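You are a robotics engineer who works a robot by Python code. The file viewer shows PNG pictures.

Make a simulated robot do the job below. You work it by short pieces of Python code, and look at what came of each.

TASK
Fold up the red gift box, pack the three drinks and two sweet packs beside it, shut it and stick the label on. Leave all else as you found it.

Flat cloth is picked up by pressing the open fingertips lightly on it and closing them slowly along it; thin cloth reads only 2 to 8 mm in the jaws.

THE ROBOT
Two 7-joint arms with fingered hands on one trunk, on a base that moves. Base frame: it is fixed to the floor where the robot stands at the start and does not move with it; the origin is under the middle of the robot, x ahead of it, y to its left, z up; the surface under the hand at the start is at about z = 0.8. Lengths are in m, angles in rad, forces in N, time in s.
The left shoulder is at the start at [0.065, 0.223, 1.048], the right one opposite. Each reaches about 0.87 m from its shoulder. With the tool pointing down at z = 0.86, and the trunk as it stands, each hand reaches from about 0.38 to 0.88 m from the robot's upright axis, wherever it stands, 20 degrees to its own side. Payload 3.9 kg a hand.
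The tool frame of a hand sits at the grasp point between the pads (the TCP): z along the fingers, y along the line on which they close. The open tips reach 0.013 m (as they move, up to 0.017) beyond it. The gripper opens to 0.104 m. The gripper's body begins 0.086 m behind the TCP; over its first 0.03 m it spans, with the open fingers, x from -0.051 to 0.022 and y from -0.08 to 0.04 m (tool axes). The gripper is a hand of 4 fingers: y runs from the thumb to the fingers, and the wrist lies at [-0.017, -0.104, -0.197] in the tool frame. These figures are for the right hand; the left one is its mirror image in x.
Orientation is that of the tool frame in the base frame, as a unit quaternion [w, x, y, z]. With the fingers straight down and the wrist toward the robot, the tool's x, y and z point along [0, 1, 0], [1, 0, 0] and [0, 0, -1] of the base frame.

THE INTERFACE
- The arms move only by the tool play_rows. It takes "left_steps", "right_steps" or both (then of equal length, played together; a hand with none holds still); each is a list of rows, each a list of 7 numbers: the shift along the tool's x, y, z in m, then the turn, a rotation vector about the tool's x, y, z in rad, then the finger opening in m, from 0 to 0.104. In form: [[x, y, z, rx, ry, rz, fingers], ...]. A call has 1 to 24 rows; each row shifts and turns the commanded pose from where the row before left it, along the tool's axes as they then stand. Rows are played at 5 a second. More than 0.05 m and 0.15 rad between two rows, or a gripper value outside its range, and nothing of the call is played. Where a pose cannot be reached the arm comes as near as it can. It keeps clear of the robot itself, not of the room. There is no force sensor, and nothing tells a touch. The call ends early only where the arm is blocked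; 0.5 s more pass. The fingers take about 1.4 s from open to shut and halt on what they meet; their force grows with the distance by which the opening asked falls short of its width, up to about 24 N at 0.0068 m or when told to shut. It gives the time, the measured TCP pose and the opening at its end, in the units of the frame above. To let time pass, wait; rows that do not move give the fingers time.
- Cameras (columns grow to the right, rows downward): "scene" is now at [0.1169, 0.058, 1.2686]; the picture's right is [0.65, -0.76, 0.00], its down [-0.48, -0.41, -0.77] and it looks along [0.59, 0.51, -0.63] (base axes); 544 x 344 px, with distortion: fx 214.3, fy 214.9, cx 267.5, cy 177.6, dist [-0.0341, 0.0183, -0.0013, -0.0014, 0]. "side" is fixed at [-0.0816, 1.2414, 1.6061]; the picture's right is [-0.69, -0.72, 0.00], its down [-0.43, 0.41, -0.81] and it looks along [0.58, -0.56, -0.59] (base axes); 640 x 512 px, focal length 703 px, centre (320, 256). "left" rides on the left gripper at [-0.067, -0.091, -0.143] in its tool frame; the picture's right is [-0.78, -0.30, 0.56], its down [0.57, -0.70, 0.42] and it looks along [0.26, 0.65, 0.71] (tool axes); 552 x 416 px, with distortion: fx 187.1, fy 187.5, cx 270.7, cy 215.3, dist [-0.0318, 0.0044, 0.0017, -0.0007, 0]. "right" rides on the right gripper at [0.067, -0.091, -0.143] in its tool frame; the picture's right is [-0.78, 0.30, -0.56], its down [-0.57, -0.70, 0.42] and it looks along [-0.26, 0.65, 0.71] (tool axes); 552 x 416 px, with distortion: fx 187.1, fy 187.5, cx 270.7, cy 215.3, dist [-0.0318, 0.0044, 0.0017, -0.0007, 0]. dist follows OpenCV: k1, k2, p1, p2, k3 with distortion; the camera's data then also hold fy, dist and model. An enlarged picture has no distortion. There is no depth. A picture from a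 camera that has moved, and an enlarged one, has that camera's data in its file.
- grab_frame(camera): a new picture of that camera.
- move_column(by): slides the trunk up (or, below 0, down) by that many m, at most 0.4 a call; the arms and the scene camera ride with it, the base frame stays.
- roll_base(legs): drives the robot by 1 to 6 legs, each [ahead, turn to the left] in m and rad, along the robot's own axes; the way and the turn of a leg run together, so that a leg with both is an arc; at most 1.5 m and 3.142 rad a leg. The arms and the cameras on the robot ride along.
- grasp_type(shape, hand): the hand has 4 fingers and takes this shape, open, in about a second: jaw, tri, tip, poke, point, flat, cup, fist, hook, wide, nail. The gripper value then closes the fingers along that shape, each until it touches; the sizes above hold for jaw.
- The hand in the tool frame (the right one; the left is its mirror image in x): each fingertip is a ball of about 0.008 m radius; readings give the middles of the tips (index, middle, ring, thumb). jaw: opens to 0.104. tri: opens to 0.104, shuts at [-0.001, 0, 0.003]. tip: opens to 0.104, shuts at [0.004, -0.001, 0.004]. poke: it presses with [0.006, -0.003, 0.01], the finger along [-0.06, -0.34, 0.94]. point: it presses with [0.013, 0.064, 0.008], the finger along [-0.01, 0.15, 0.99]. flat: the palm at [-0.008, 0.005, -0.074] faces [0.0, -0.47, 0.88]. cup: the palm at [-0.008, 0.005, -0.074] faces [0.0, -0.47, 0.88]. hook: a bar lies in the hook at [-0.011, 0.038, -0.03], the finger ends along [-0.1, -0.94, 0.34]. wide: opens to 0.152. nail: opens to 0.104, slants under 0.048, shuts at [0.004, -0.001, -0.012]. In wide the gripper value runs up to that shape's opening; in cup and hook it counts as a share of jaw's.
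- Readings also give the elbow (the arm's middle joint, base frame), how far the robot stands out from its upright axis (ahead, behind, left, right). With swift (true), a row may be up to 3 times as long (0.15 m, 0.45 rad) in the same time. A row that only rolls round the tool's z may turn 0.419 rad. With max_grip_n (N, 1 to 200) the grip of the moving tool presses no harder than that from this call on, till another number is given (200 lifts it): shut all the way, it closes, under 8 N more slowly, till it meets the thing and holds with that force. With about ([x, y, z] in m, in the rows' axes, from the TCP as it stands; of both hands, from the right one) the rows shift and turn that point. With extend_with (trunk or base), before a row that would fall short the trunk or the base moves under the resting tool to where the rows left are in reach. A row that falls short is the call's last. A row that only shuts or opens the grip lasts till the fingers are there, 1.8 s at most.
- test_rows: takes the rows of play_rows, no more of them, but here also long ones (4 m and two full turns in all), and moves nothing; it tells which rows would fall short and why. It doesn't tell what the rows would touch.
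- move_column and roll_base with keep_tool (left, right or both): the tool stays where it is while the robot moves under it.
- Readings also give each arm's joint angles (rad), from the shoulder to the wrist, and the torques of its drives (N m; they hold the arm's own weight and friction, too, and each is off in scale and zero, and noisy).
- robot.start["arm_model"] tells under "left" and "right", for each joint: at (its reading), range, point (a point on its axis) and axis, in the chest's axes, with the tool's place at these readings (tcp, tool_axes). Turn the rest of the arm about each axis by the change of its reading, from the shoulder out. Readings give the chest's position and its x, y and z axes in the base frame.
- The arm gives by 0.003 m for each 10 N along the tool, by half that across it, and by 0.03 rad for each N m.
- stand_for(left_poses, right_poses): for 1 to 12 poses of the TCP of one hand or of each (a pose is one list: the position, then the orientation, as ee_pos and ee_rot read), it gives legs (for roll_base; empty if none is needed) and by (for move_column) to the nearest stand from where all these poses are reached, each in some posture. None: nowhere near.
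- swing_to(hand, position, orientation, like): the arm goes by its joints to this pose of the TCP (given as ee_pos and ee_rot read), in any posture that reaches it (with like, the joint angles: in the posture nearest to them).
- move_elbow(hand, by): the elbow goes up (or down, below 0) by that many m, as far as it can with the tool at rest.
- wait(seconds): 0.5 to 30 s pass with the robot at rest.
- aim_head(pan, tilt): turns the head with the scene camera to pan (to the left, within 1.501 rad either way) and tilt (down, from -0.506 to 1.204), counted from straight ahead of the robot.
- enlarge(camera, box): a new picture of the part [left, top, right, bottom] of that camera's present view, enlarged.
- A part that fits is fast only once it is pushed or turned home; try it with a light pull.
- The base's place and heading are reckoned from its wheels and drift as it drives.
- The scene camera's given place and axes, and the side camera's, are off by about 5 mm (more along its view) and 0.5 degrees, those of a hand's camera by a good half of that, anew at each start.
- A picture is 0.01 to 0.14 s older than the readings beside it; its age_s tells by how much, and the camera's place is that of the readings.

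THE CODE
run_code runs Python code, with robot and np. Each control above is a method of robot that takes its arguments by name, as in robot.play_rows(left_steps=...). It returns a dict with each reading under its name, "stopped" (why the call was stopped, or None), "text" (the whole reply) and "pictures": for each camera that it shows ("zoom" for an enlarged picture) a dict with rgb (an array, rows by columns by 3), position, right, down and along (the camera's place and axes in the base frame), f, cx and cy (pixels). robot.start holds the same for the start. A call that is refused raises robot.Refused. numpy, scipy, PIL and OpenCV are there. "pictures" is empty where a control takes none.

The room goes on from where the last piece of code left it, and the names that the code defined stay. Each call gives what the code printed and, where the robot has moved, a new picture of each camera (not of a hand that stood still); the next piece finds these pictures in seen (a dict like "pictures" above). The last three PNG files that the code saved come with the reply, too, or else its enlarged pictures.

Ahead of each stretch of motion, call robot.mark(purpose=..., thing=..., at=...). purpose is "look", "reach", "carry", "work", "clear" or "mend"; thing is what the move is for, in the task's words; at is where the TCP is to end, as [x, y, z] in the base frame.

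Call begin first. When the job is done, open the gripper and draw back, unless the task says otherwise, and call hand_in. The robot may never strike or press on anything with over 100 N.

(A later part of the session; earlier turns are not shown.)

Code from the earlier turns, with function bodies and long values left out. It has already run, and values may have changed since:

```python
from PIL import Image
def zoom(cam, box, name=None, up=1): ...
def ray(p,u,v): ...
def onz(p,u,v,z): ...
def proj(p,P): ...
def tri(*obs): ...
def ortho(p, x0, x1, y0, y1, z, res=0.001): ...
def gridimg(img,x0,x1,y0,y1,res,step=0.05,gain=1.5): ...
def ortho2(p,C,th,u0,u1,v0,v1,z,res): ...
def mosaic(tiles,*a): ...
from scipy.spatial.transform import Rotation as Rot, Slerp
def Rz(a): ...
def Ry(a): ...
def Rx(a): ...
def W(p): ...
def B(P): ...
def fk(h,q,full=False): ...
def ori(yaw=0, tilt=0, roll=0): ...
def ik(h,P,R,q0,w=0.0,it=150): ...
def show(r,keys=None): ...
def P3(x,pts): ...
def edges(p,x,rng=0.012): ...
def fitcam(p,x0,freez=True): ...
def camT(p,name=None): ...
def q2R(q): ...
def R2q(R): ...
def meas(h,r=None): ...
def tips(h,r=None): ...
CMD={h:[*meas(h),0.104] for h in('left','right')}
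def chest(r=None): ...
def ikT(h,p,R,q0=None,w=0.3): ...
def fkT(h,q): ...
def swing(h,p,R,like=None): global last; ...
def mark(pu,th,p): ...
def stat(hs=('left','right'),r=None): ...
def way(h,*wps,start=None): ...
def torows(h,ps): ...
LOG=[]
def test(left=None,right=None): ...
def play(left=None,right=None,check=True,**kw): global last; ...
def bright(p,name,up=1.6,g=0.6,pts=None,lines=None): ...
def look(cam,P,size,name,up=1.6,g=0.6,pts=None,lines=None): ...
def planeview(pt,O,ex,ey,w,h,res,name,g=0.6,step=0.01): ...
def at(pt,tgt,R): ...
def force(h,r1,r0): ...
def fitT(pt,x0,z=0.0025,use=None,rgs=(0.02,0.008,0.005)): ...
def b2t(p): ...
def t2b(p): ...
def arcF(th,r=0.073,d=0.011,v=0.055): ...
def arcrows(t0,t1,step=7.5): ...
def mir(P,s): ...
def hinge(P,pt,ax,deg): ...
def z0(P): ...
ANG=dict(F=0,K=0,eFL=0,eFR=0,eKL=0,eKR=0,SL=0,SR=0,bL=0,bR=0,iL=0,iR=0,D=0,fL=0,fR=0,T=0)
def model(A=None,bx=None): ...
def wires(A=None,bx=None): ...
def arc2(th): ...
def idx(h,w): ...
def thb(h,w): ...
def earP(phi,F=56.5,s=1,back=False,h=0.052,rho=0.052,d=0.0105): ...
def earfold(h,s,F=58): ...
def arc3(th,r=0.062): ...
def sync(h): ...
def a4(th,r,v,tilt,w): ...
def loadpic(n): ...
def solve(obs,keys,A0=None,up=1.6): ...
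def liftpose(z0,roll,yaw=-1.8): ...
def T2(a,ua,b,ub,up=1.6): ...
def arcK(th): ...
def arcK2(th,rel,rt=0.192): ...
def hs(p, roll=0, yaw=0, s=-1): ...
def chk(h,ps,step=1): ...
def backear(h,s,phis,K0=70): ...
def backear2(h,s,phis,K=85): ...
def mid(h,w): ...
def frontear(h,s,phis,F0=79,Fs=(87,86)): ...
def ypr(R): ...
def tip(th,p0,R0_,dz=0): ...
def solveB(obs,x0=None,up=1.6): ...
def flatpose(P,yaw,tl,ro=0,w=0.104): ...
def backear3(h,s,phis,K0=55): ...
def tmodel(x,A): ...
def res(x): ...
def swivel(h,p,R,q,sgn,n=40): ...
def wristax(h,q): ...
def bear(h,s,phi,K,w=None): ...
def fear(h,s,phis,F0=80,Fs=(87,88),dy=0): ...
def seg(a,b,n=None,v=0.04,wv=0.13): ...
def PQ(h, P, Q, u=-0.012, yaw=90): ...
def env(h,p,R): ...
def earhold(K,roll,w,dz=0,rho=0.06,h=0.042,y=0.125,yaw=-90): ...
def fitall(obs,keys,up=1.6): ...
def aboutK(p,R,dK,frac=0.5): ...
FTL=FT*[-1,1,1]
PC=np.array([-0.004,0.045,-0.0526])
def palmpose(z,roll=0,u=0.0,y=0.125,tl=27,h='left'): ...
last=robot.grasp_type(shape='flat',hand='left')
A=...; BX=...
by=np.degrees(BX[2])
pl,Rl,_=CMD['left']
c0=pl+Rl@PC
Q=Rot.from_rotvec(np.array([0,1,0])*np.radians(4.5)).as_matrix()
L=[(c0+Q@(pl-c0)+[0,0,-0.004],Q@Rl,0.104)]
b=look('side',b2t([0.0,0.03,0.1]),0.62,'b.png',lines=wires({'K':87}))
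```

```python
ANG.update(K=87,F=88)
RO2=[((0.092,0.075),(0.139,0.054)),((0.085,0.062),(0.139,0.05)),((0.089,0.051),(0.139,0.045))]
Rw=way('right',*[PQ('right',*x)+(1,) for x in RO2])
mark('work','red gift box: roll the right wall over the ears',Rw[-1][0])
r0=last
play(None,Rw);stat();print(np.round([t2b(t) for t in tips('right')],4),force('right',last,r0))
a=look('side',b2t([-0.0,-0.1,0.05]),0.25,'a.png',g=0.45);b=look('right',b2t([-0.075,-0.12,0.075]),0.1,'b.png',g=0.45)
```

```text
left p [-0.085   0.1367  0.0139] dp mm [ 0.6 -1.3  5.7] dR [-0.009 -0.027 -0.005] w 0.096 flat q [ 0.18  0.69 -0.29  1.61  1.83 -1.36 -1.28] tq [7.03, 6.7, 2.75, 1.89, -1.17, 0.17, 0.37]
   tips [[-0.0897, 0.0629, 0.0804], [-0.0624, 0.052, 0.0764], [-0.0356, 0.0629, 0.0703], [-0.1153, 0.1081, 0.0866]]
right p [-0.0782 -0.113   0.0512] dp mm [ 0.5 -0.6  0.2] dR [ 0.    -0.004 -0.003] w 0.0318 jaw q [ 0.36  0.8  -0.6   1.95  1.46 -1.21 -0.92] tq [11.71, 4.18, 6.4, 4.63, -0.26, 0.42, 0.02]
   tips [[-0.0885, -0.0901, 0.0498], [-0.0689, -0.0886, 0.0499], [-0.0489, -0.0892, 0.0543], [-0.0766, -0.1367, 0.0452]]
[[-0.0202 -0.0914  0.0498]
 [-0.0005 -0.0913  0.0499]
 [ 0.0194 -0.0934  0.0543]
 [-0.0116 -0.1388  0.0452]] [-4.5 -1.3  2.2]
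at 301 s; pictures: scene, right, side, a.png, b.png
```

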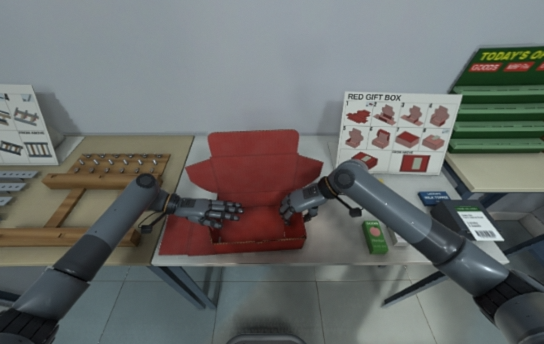

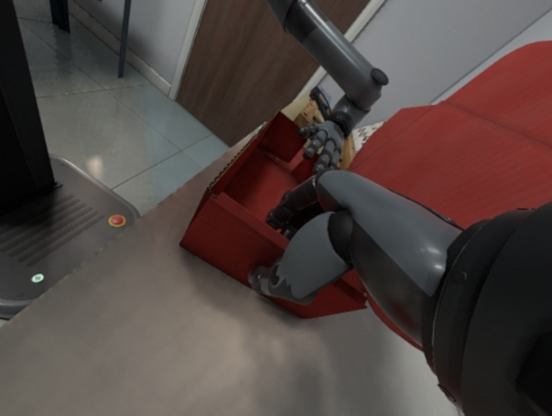

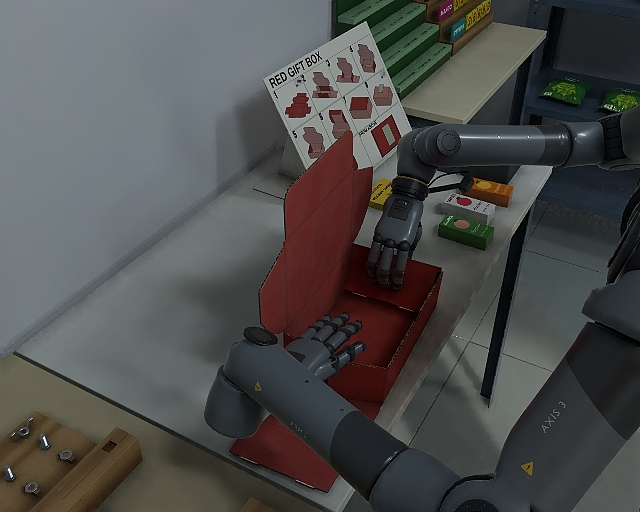

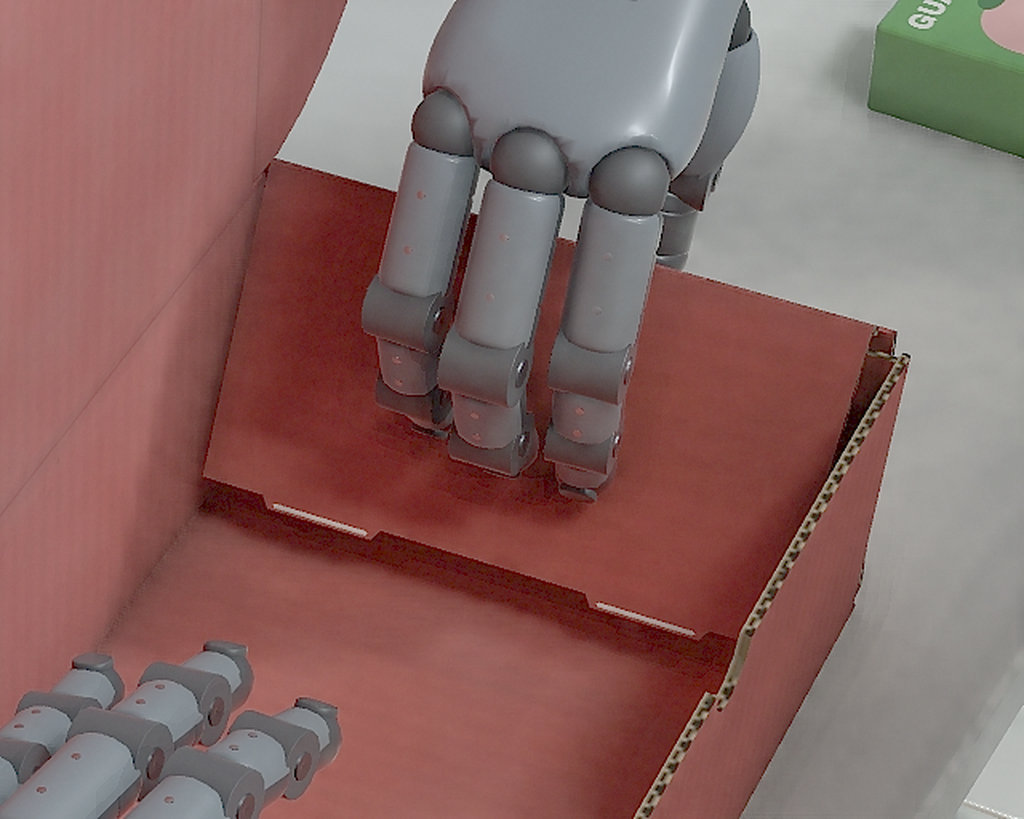

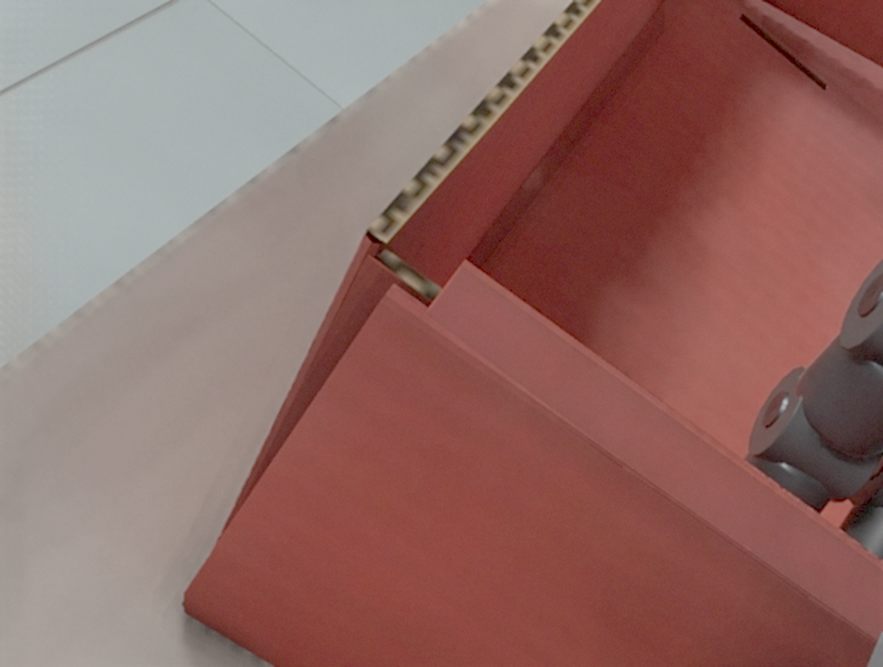

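```python
RO3=[((0.097,0.045),(0.1385,0.042)),((0.105,0.041),(0.1385,0.04)),((0.1115,0.039),(0.1385,0.039))]
Rw=way('right',*[PQ('right',*x)+(1,) for x in RO3])
Rw+=[(Rw[-1][0],Rw[-1][1],0.0)]*2
mark('work','red gift box: press the right inner wall out against the ears',Rw[-1][0])
r=play(None,Rw);stat();print(np.round([t2b(t) for t in tips('right')],4),force('right',last,r0));print([(k,r[k]) for k in r if k not in LOG[-2]])
a=look('side',b2t([-0.0,-0.11,0.04]),0.22,'a.png',g=0.45);b=look('right',b2t([-0.075,-0.12,0.075]),0.1,'b.png',g=0.45)
```

```text
left p [-0.084   0.1371  0.0134] dp mm [ 1.5 -1.   5.2] dR [-0.01  -0.02  -0.004] w 0.096 flat q [ 0.18  0.69 -0.29  1.6   1.83 -1.37 -1.27] tq [6.82, 6.16, 2.8, 2.82, -0.71, -0.16, 0.25]
   tips [[-0.0883, 0.0634, 0.0801], [-0.061, 0.0524, 0.0759], [-0.0338, 0.0621, 0.0719], [-0.1133, 0.1082, 0.0863]]
right p [-0.0776 -0.1206  0.0446] dp mm [0.3 2.4 2.6] dR [ 0.008  0.001 -0.003] w 0.0144 jaw q [ 0.4   0.81 -0.66  1.96  1.37 -1.24 -0.84] tq [9.27, 6.96, 4.92, 3.21, -0.53, -0.54, -0.04]
   tips [[-0.0866, -0.1078, 0.041], [-0.0668, -0.1062, 0.0425], [-0.0474, -0.104, 0.0457], [-0.0774, -0.128, 0.0447]]
[[-0.0195 -0.1092  0.041 ]
 [ 0.0004 -0.1091  0.0425]
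 [ 0.0199 -0.1083  0.0457]
 [-0.0118 -0.13    0.0447]] [-2.5  2.8  5.2]
[]
at 303 s; pictures: scene, right, side, a.png, b.png
```

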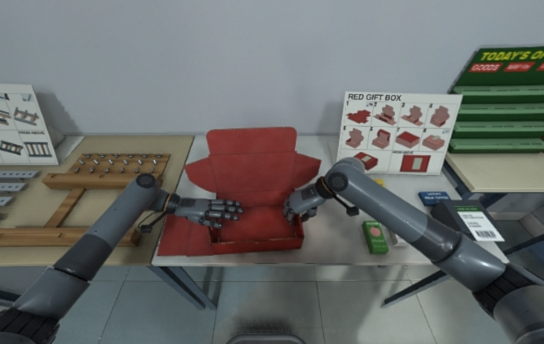

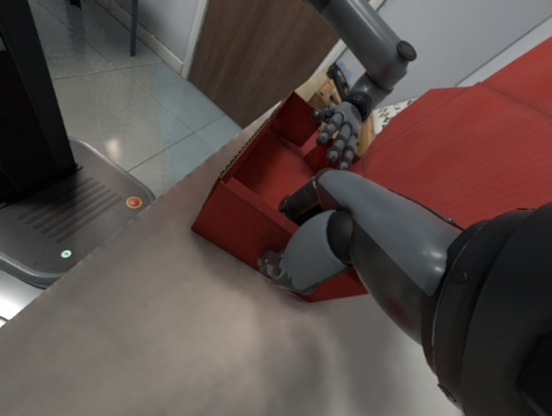

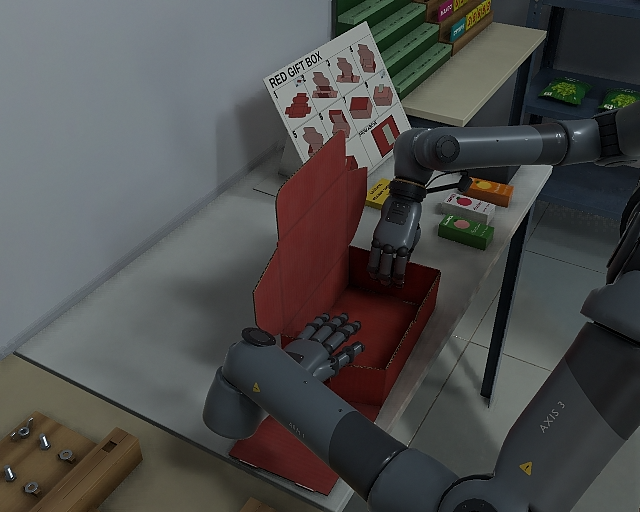

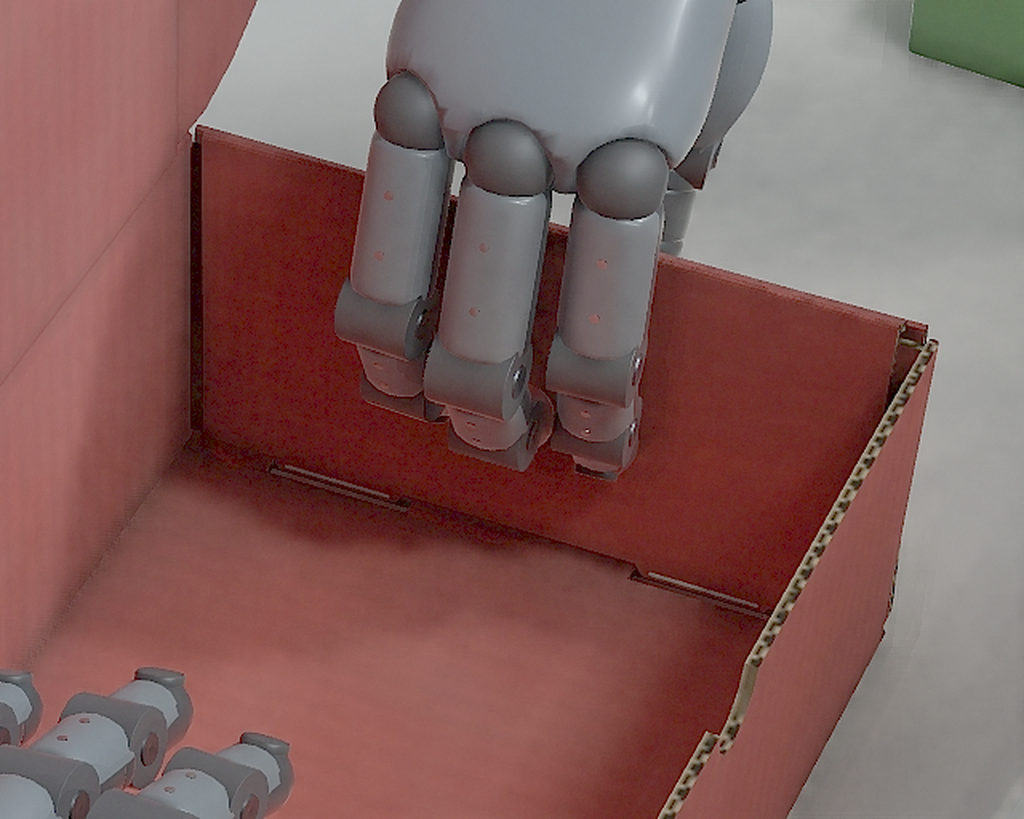

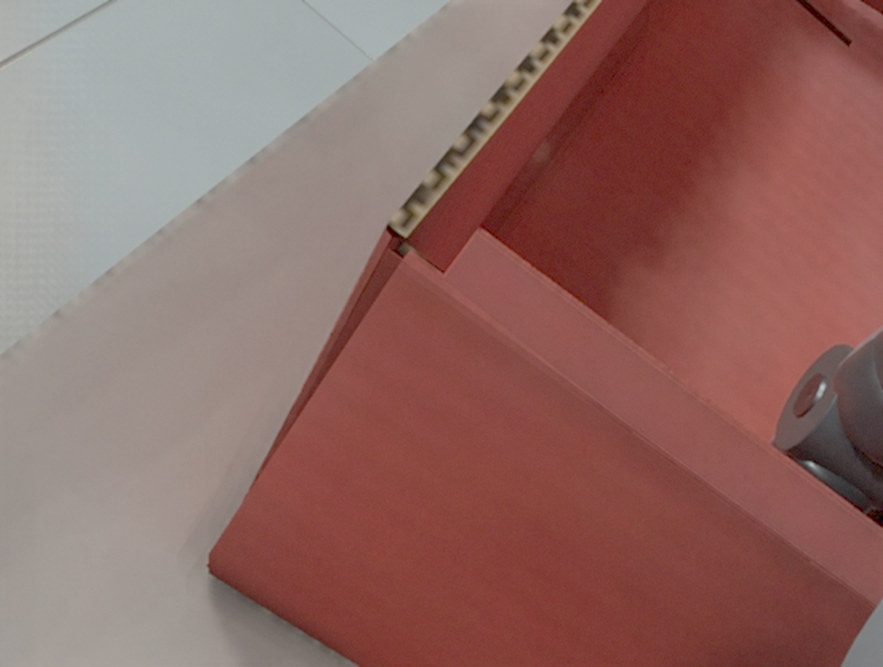

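```python
print(r['text'][:200].replace('\n',' | '),'...',r['text'][-300:])
pr,Rr,_=CMD['right']
Rw=[(pr+[0,0,-d],Rr,0.0) for d in (0.006,0.012,0.018)]
mark('work','red gift box: press the right wall down into its slots',Rw[-1][0])
r=play(None,Rw);stat(['right']);print(np.round([t2b(t) for t in tips('right')],4),force('right',last,r0));print([(k,r[k]) for k in r if k not in LOG[-2]])
a=look('side',b2t([-0.0,-0.11,0.04]),0.22,'a.png',g=0.45);b=look('right',b2t([-0.075,-0.12,0.075]),0.1,'b.png',g=0.45)
```

```text
clock: 302.7 | left_ee_pos: [0.4406, 0.7244, 0.8134] | left_ee_rot: [0.246, 0.953, 0.169, -0.044] | left_width: 0.096 | left_shape: flat | left_fingertips: [[-0.0165, 0.0952, -0.0236], [0.0109, 0.1055, -0.0187] ... -2.793]
trunk travel left (down, up): [-0.68, 0.26]
robot x, y, heading: [0.0512, 0.4436, 0.289]
stands out: [0.536, 0.235, 0.475, 0.489]
chest position: [0.0492, 0.4408, 1.2278]
chest axes: [[0.9574, 0.2888, 0.0014], [-0.2888, 0.9574, -0.0003], [-0.0014, -0.0001, 1.0]]
head pan, tilt: [0.002, 0.85]
right p [-0.0759 -0.1206  0.0357] dp mm [ 2.   2.4 11.7] dR [ 0.015 -0.012 -0.003] w 0.0145 jaw q [ 0.4   0.8  -0.67  1.94  1.36 -1.22 -0.87] tq [2.03, 5.15, -0.57, -0.81, -1.14, -0.9, -0.34]
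   tips [[-0.0849, -0.1077, 0.0321], [-0.0653, -0.107, 0.0346], [-0.0464, -0.1039, 0.0361], [-0.0757, -0.128, 0.0358]]
[[-0.0178 -0.1093  0.0321]
 [ 0.0018 -0.11    0.0346]
 [ 0.0208 -0.1083  0.0361]
 [-0.0101 -0.1301  0.0358]] [-4.7 -2.  25.8]
[]
at 304 s; pictures: scene, right, left, side, a.png, b.png
```

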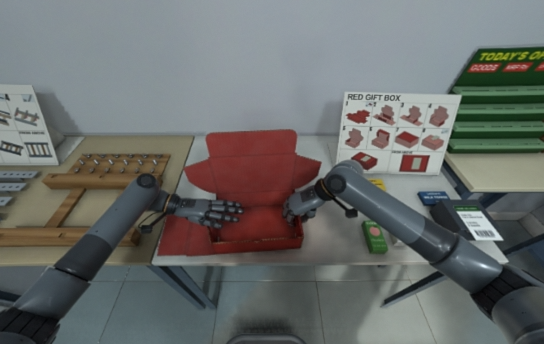

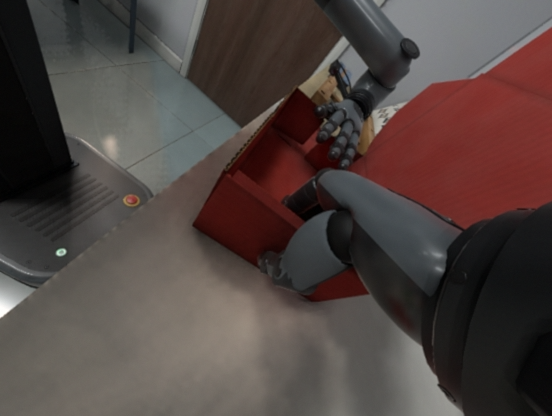

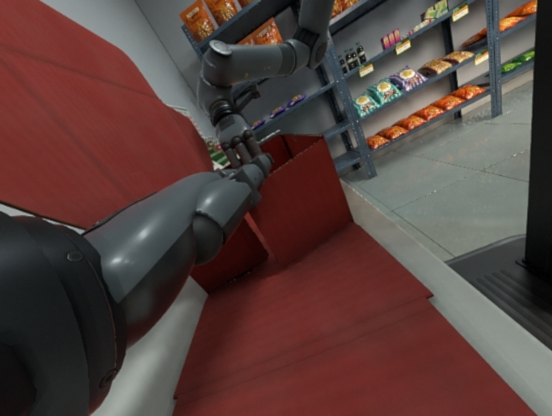

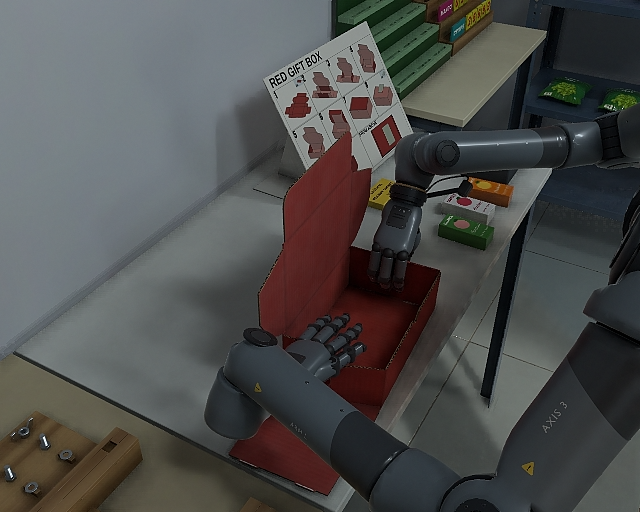

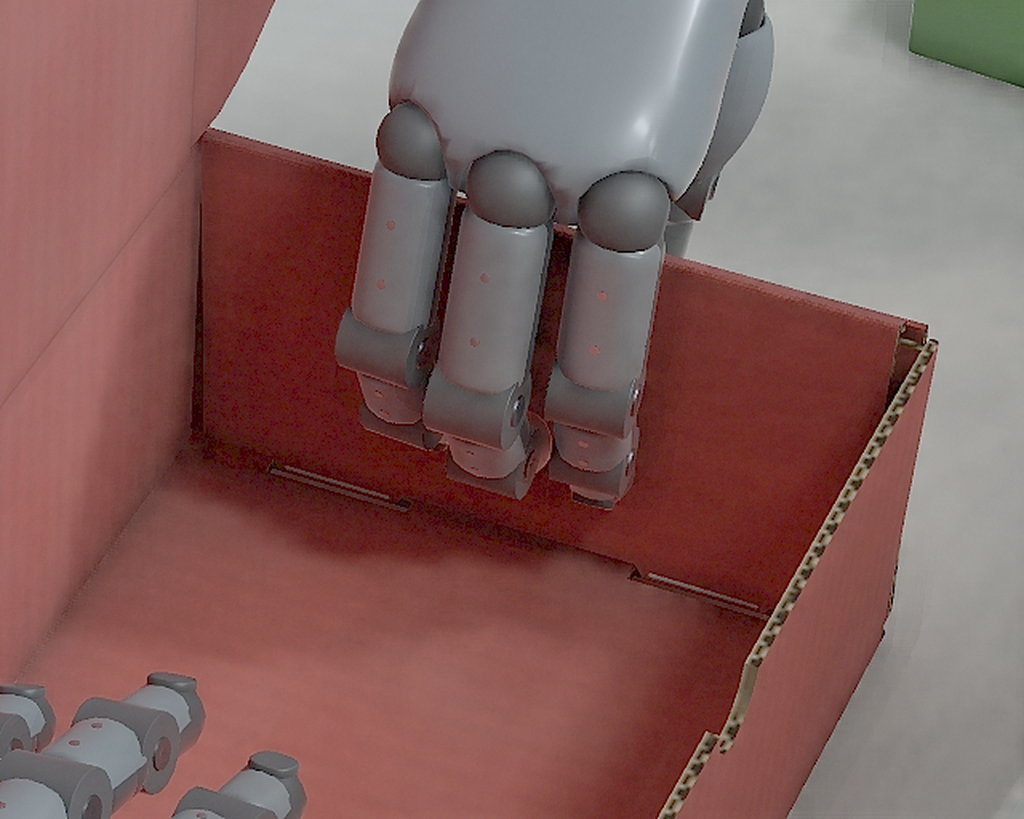

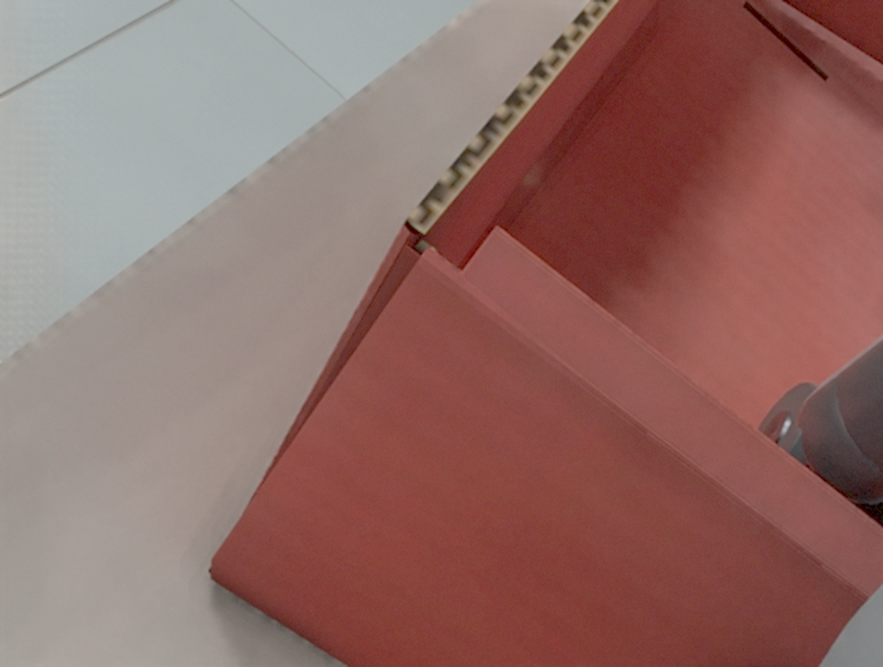

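```python
def zoomcrop(cam,P,size,name,g=0.45,out=900):
    pt=look(cam,P,size,'tmp.png',g=g);u,v=proj(pt,P)[0];dist=(np.array(P)-pt['position'])@pt['along'];h=size/2*pt['f']/dist
    x0,y0=u-h,v-h*0.7;im=Image.fromarray((255*(pt['rgb']/255.)**g).astype(np.uint8)).transform((out,int(out*0.7)),Image.EXTENT,(x0,y0,x0+2*h,y0+1.4*h),Image.BICUBIC)
    from PIL import ImageOps
    ImageOps.autocontrast(im,cutoff=0.2,preserve_tone=True).save(name)
    q=dict(pt);k=out/(2*h)/1.6;q['f']=pt['f']*k;q['cx']=(pt['cx']-x0)*k;q['cy']=(pt['cy']-y0)*k
    if 'fy' in q:q['fy']=q['f']
    return q
a=zoomcrop('side',b2t([0.043,-0.117,0.004]),0.06,'a.png');b=zoomcrop('side',b2t([-0.043,-0.117,0.004]),0.06,'b.png');c=zoomcrop('side',b2t([-0.078,-0.119,0.083]),0.05,'c.png')
import os;os.remove('tmp.png')
```

```text
at 304 s; pictures: a.png, b.png, c.png
```

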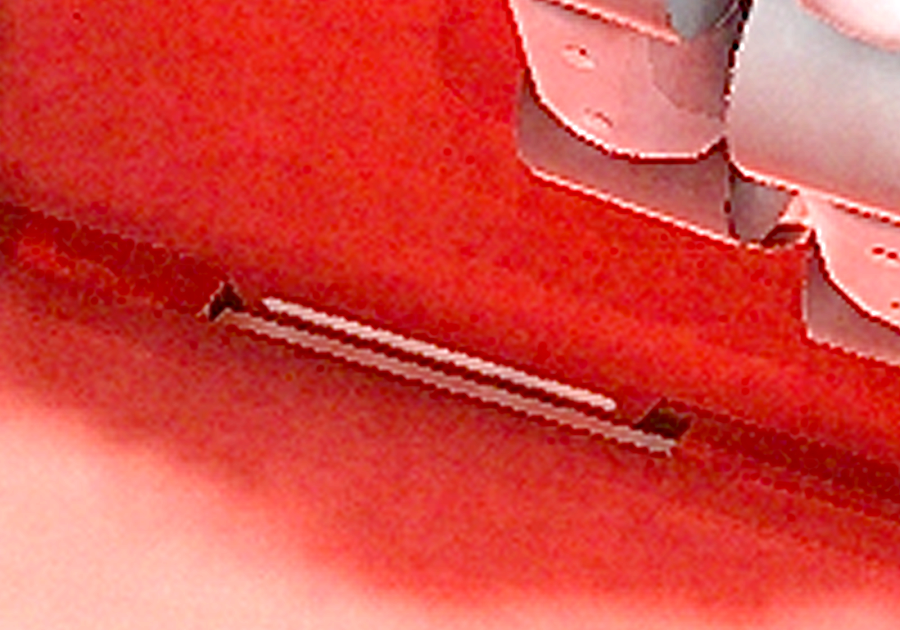

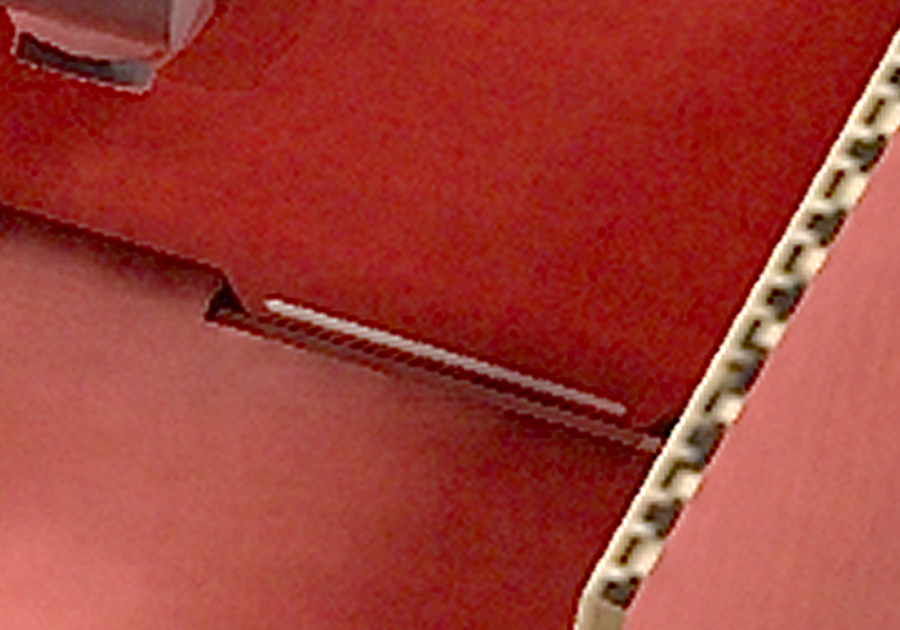

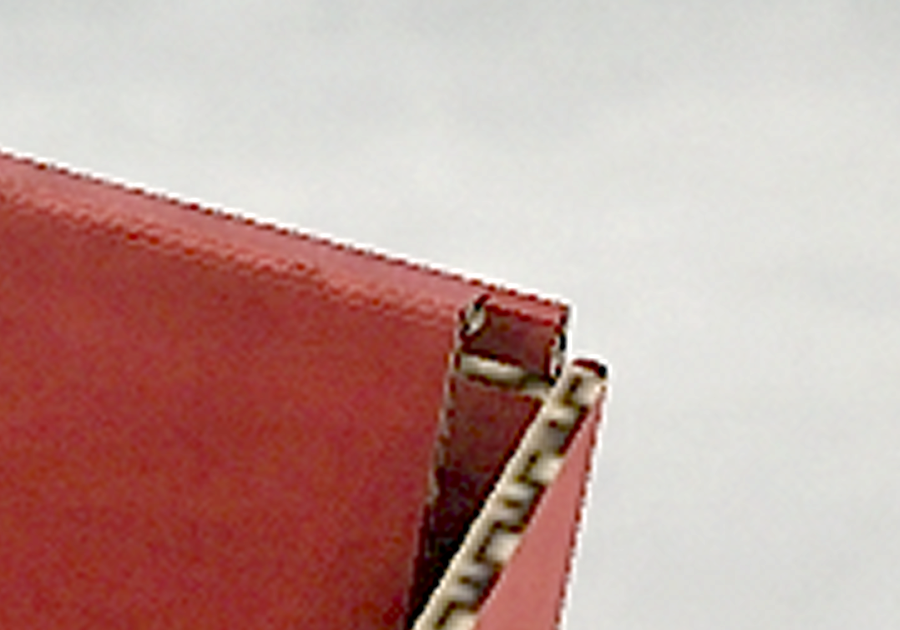

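```python
pr,Rr,_=CMD['right']
def lean(tl,z,y=0.1205):
    R=ori(by+90,tl,0);return (at([0,0,0.003],b2t([-0.012,-y,z]),R),R,0.0)
Rw=[lean(4,0.028),lean(9,0.022),lean(14,0.017),lean(17,0.011)]
chk('right',Rw[-1:])
mark('work','red gift box: press the top of the right wall down',Rw[-1][0])
r=play(None,Rw,max_grip_n=12);stat(['right']);print(np.round([t2b(t) for t in tips('right')],4),force('right',last,r0));print([(k,r[k]) for k in r if k not in LOG[-2]])
a=zoomcrop('side',b2t([0.05,-0.117,0.004]),0.06,'a.png');b=look('side',b2t([-0.0,-0.11,0.05]),0.22,'b.png',g=0.45);c=look('scene',b2t([-0.02,-0.12,0.07]),0.2,'c.png');os.remove('tmp.png')
```

```text
[-0.078 -0.119  0.014] 0.0 [ 0.3   0.75 -0.56  1.77  1.65 -1.15 -1.19] 0.0 elb [-0.36 -0.43  0.23] wr [-0.05  -0.275  0.171] ring [-0.046 -0.109  0.016] th [-0.078 -0.127  0.009]
right p [-0.0769 -0.1182  0.0223] dp mm [1.3 1.2 8.4] dR [-0.016 -0.009 -0.009] w 0.016 jaw q [ 0.29  0.76 -0.54  1.82  1.62 -1.16 -1.15] tq [4.23, 5.95, 0.45, 1.54, -0.72, -0.45, -0.18]
   tips [[-0.0852, -0.1062, 0.0231], [-0.0662, -0.1048, 0.0246], [-0.0473, -0.1022, 0.0264], [-0.0763, -0.1275, 0.0184]]
[[-0.018  -0.1077  0.0231]
 [ 0.001  -0.1077  0.0246]
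 [ 0.0201 -0.1065  0.0264]
 [-0.0106 -0.1296  0.0184]] [-1.2 -2.9 17.3]
[]
at 305 s; pictures: scene, right, side, a.png, b.png, c.png
```

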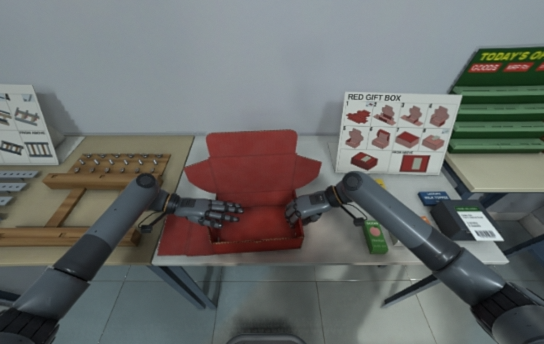

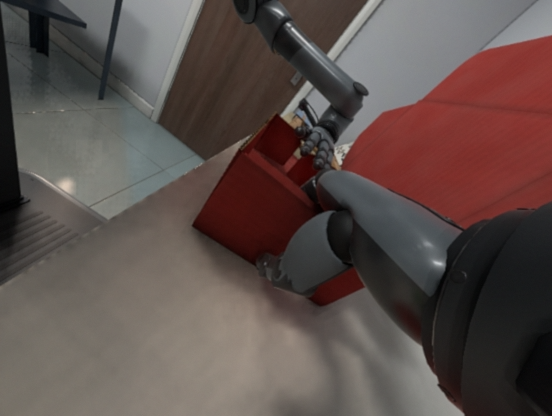

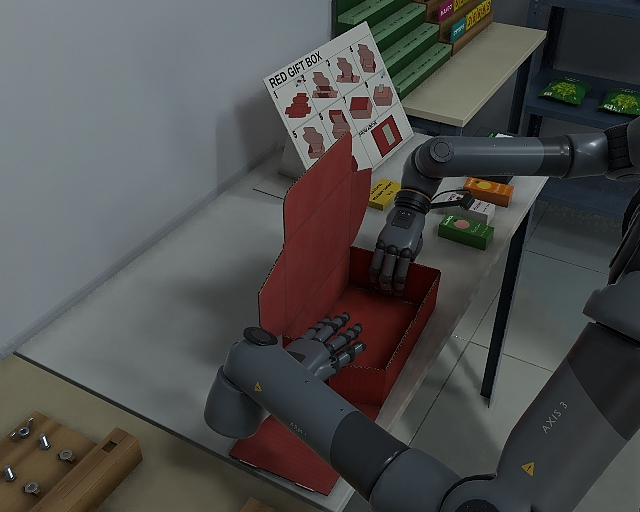

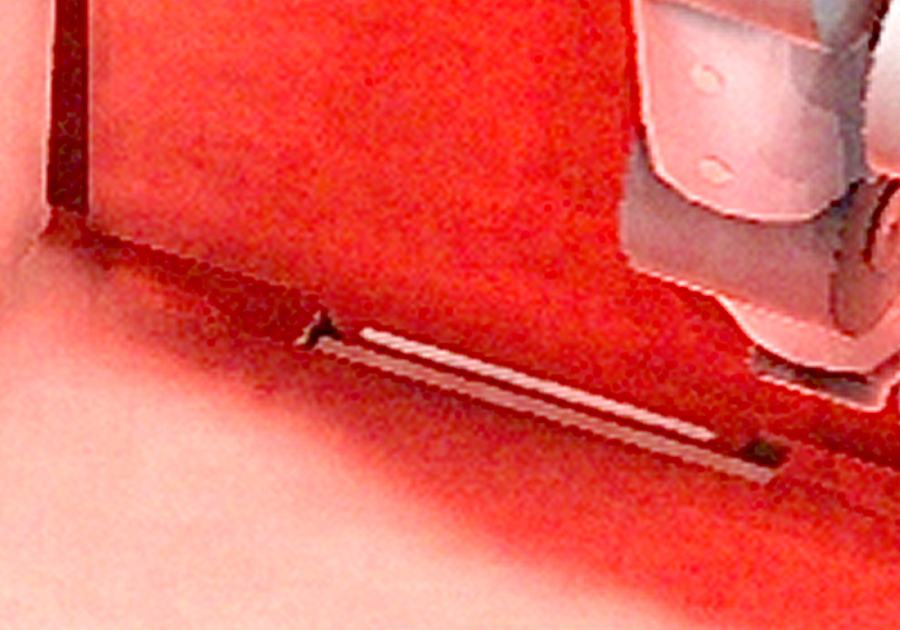

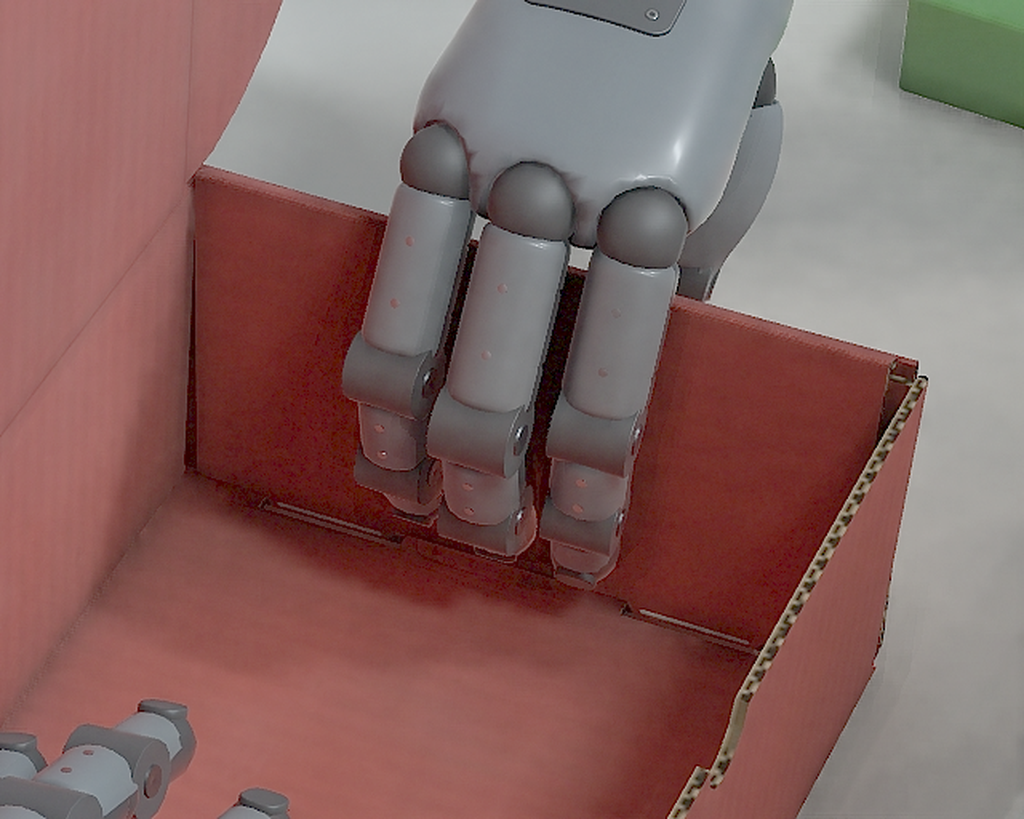

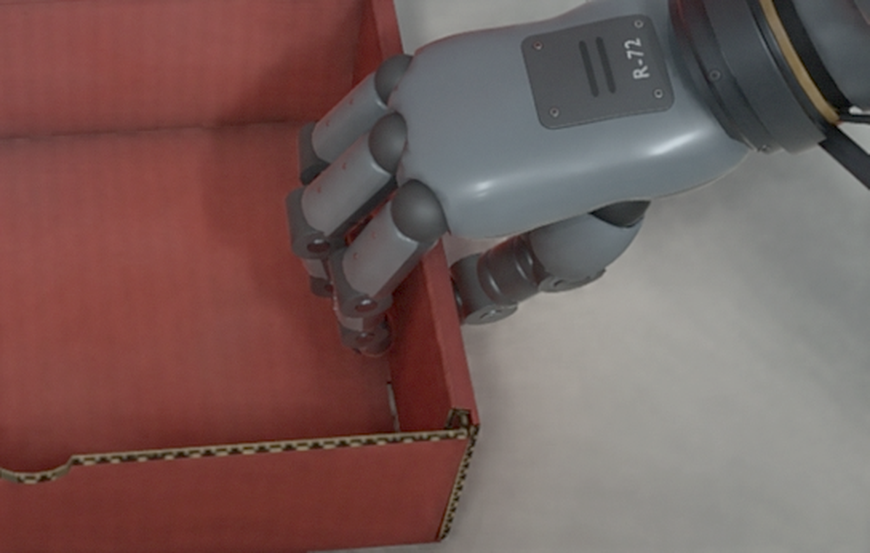

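```python
Rw=[lean(17,0.005),lean(17,-0.001)]
r=play(None,Rw);stat(['right']);print(np.round([t2b(t) for t in tips('right')],4),force('right',last,r0));print([(k,r[k]) for k in r if k not in LOG[-2]])
a=zoomcrop('side',b2t([0.05,-0.117,0.004]),0.06,'a.png');b=look('side',b2t([-0.0,-0.11,0.05]),0.22,'b.png',g=0.45);c=look('right',b2t([-0.04,-0.125,0.06]),0.15,'c.png',g=0.45);os.remove('tmp.png')
```

```text
right p [-0.0766 -0.118   0.0163] dp mm [ 1.6  1.4 14.4] dR [-0.023 -0.012 -0.01 ] w 0.0159 jaw q [ 0.3   0.75 -0.55  1.8   1.61 -1.15 -1.16] tq [-0.54, 6.88, -1.9, -2.74, -2.1, -0.66, -0.62]
   tips [[-0.0856, -0.1068, 0.0165], [-0.0655, -0.1056, 0.0175], [-0.0466, -0.1031, 0.02], [-0.0761, -0.1289, 0.0128]]
[[-0.0185 -0.1083  0.0165]
 [ 0.0017 -0.1086  0.0175]
 [ 0.0207 -0.1074  0.02  ]
 [-0.0106 -0.1311  0.0128]] [-3.6 -3.1 30.9]
[]
at 306 s; pictures: scene, right, side, a.png, b.png, c.png
```

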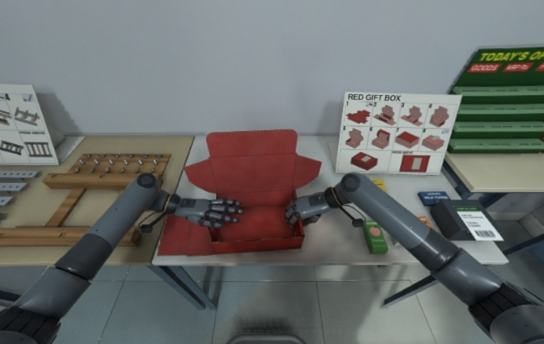

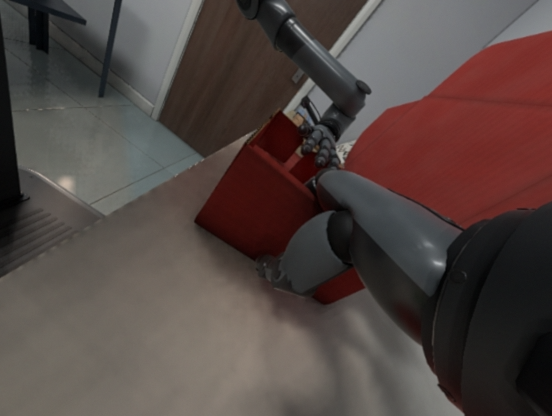

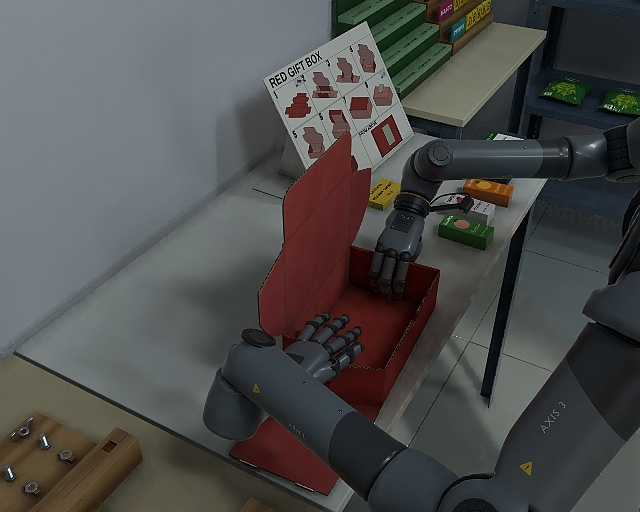

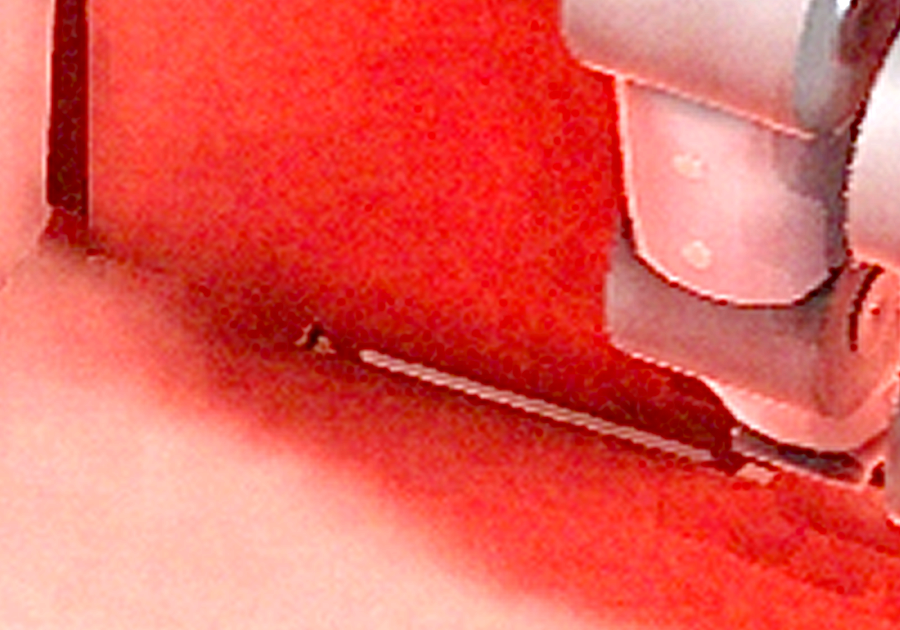

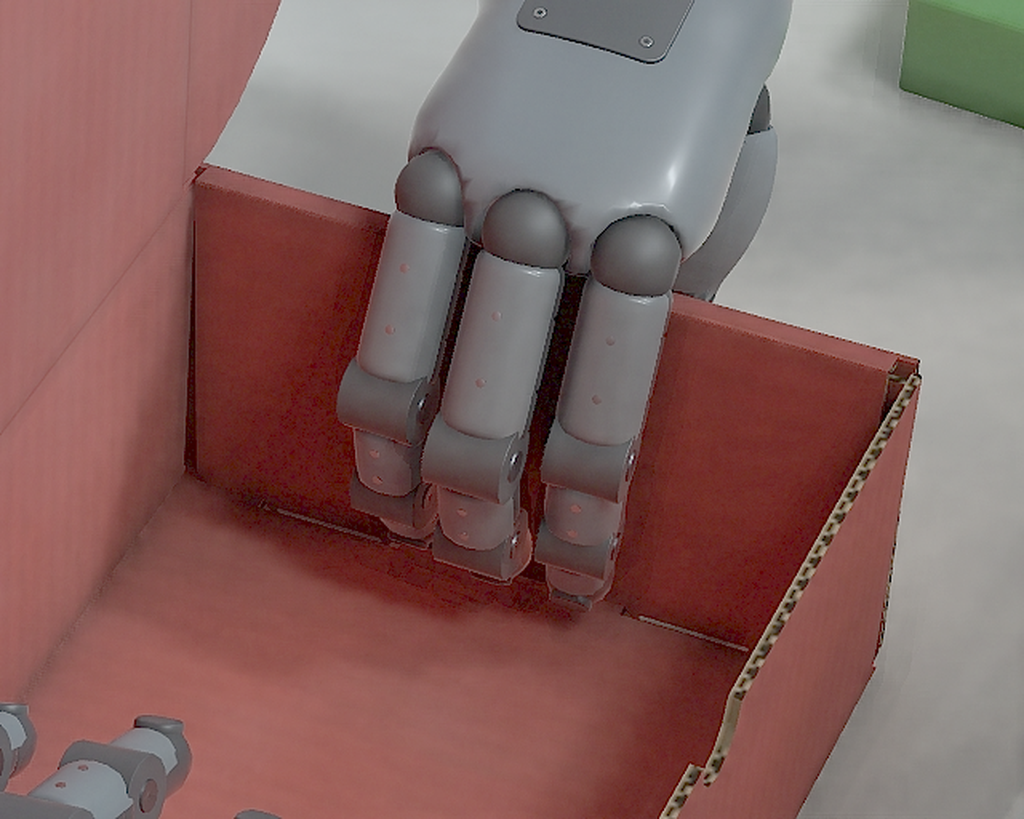

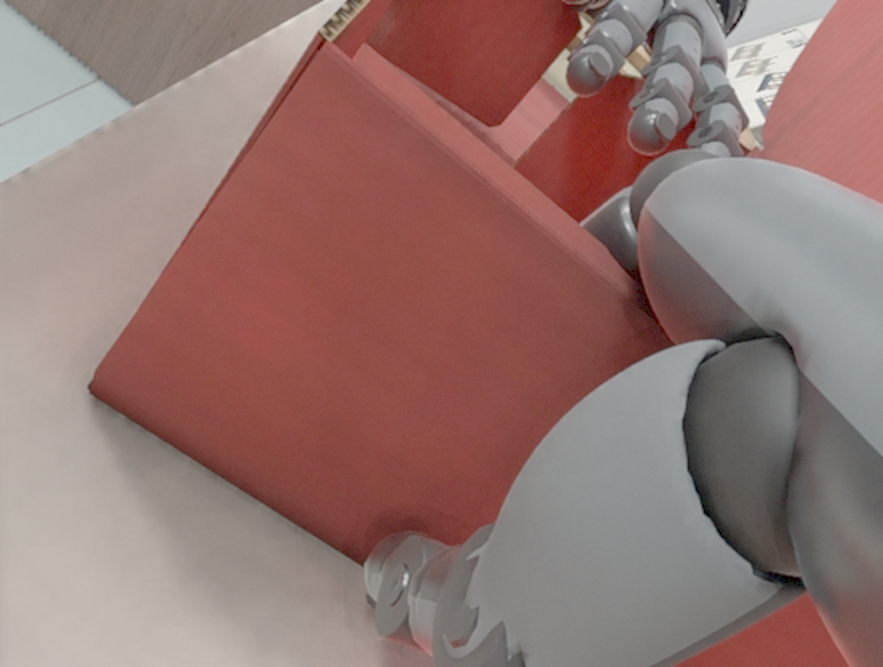

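```python
BX=[-0.0749,0.0025+0.005,0.0717]
b=look('side',b2t([0.0,0.03,0.1]),0.62,'b.png',lines=wires({'K':90,'F':88,'SR':90,'bR':90,'iR':90}))
print(np.round([t2b(t) for t in tips('right')],4))
```

```text
[[-0.0189 -0.1132  0.0165]
 [ 0.0013 -0.1135  0.0175]
 [ 0.0203 -0.1123  0.02  ]
 [-0.011  -0.136   0.0128]]
at 306 s; pictures: b.png
```

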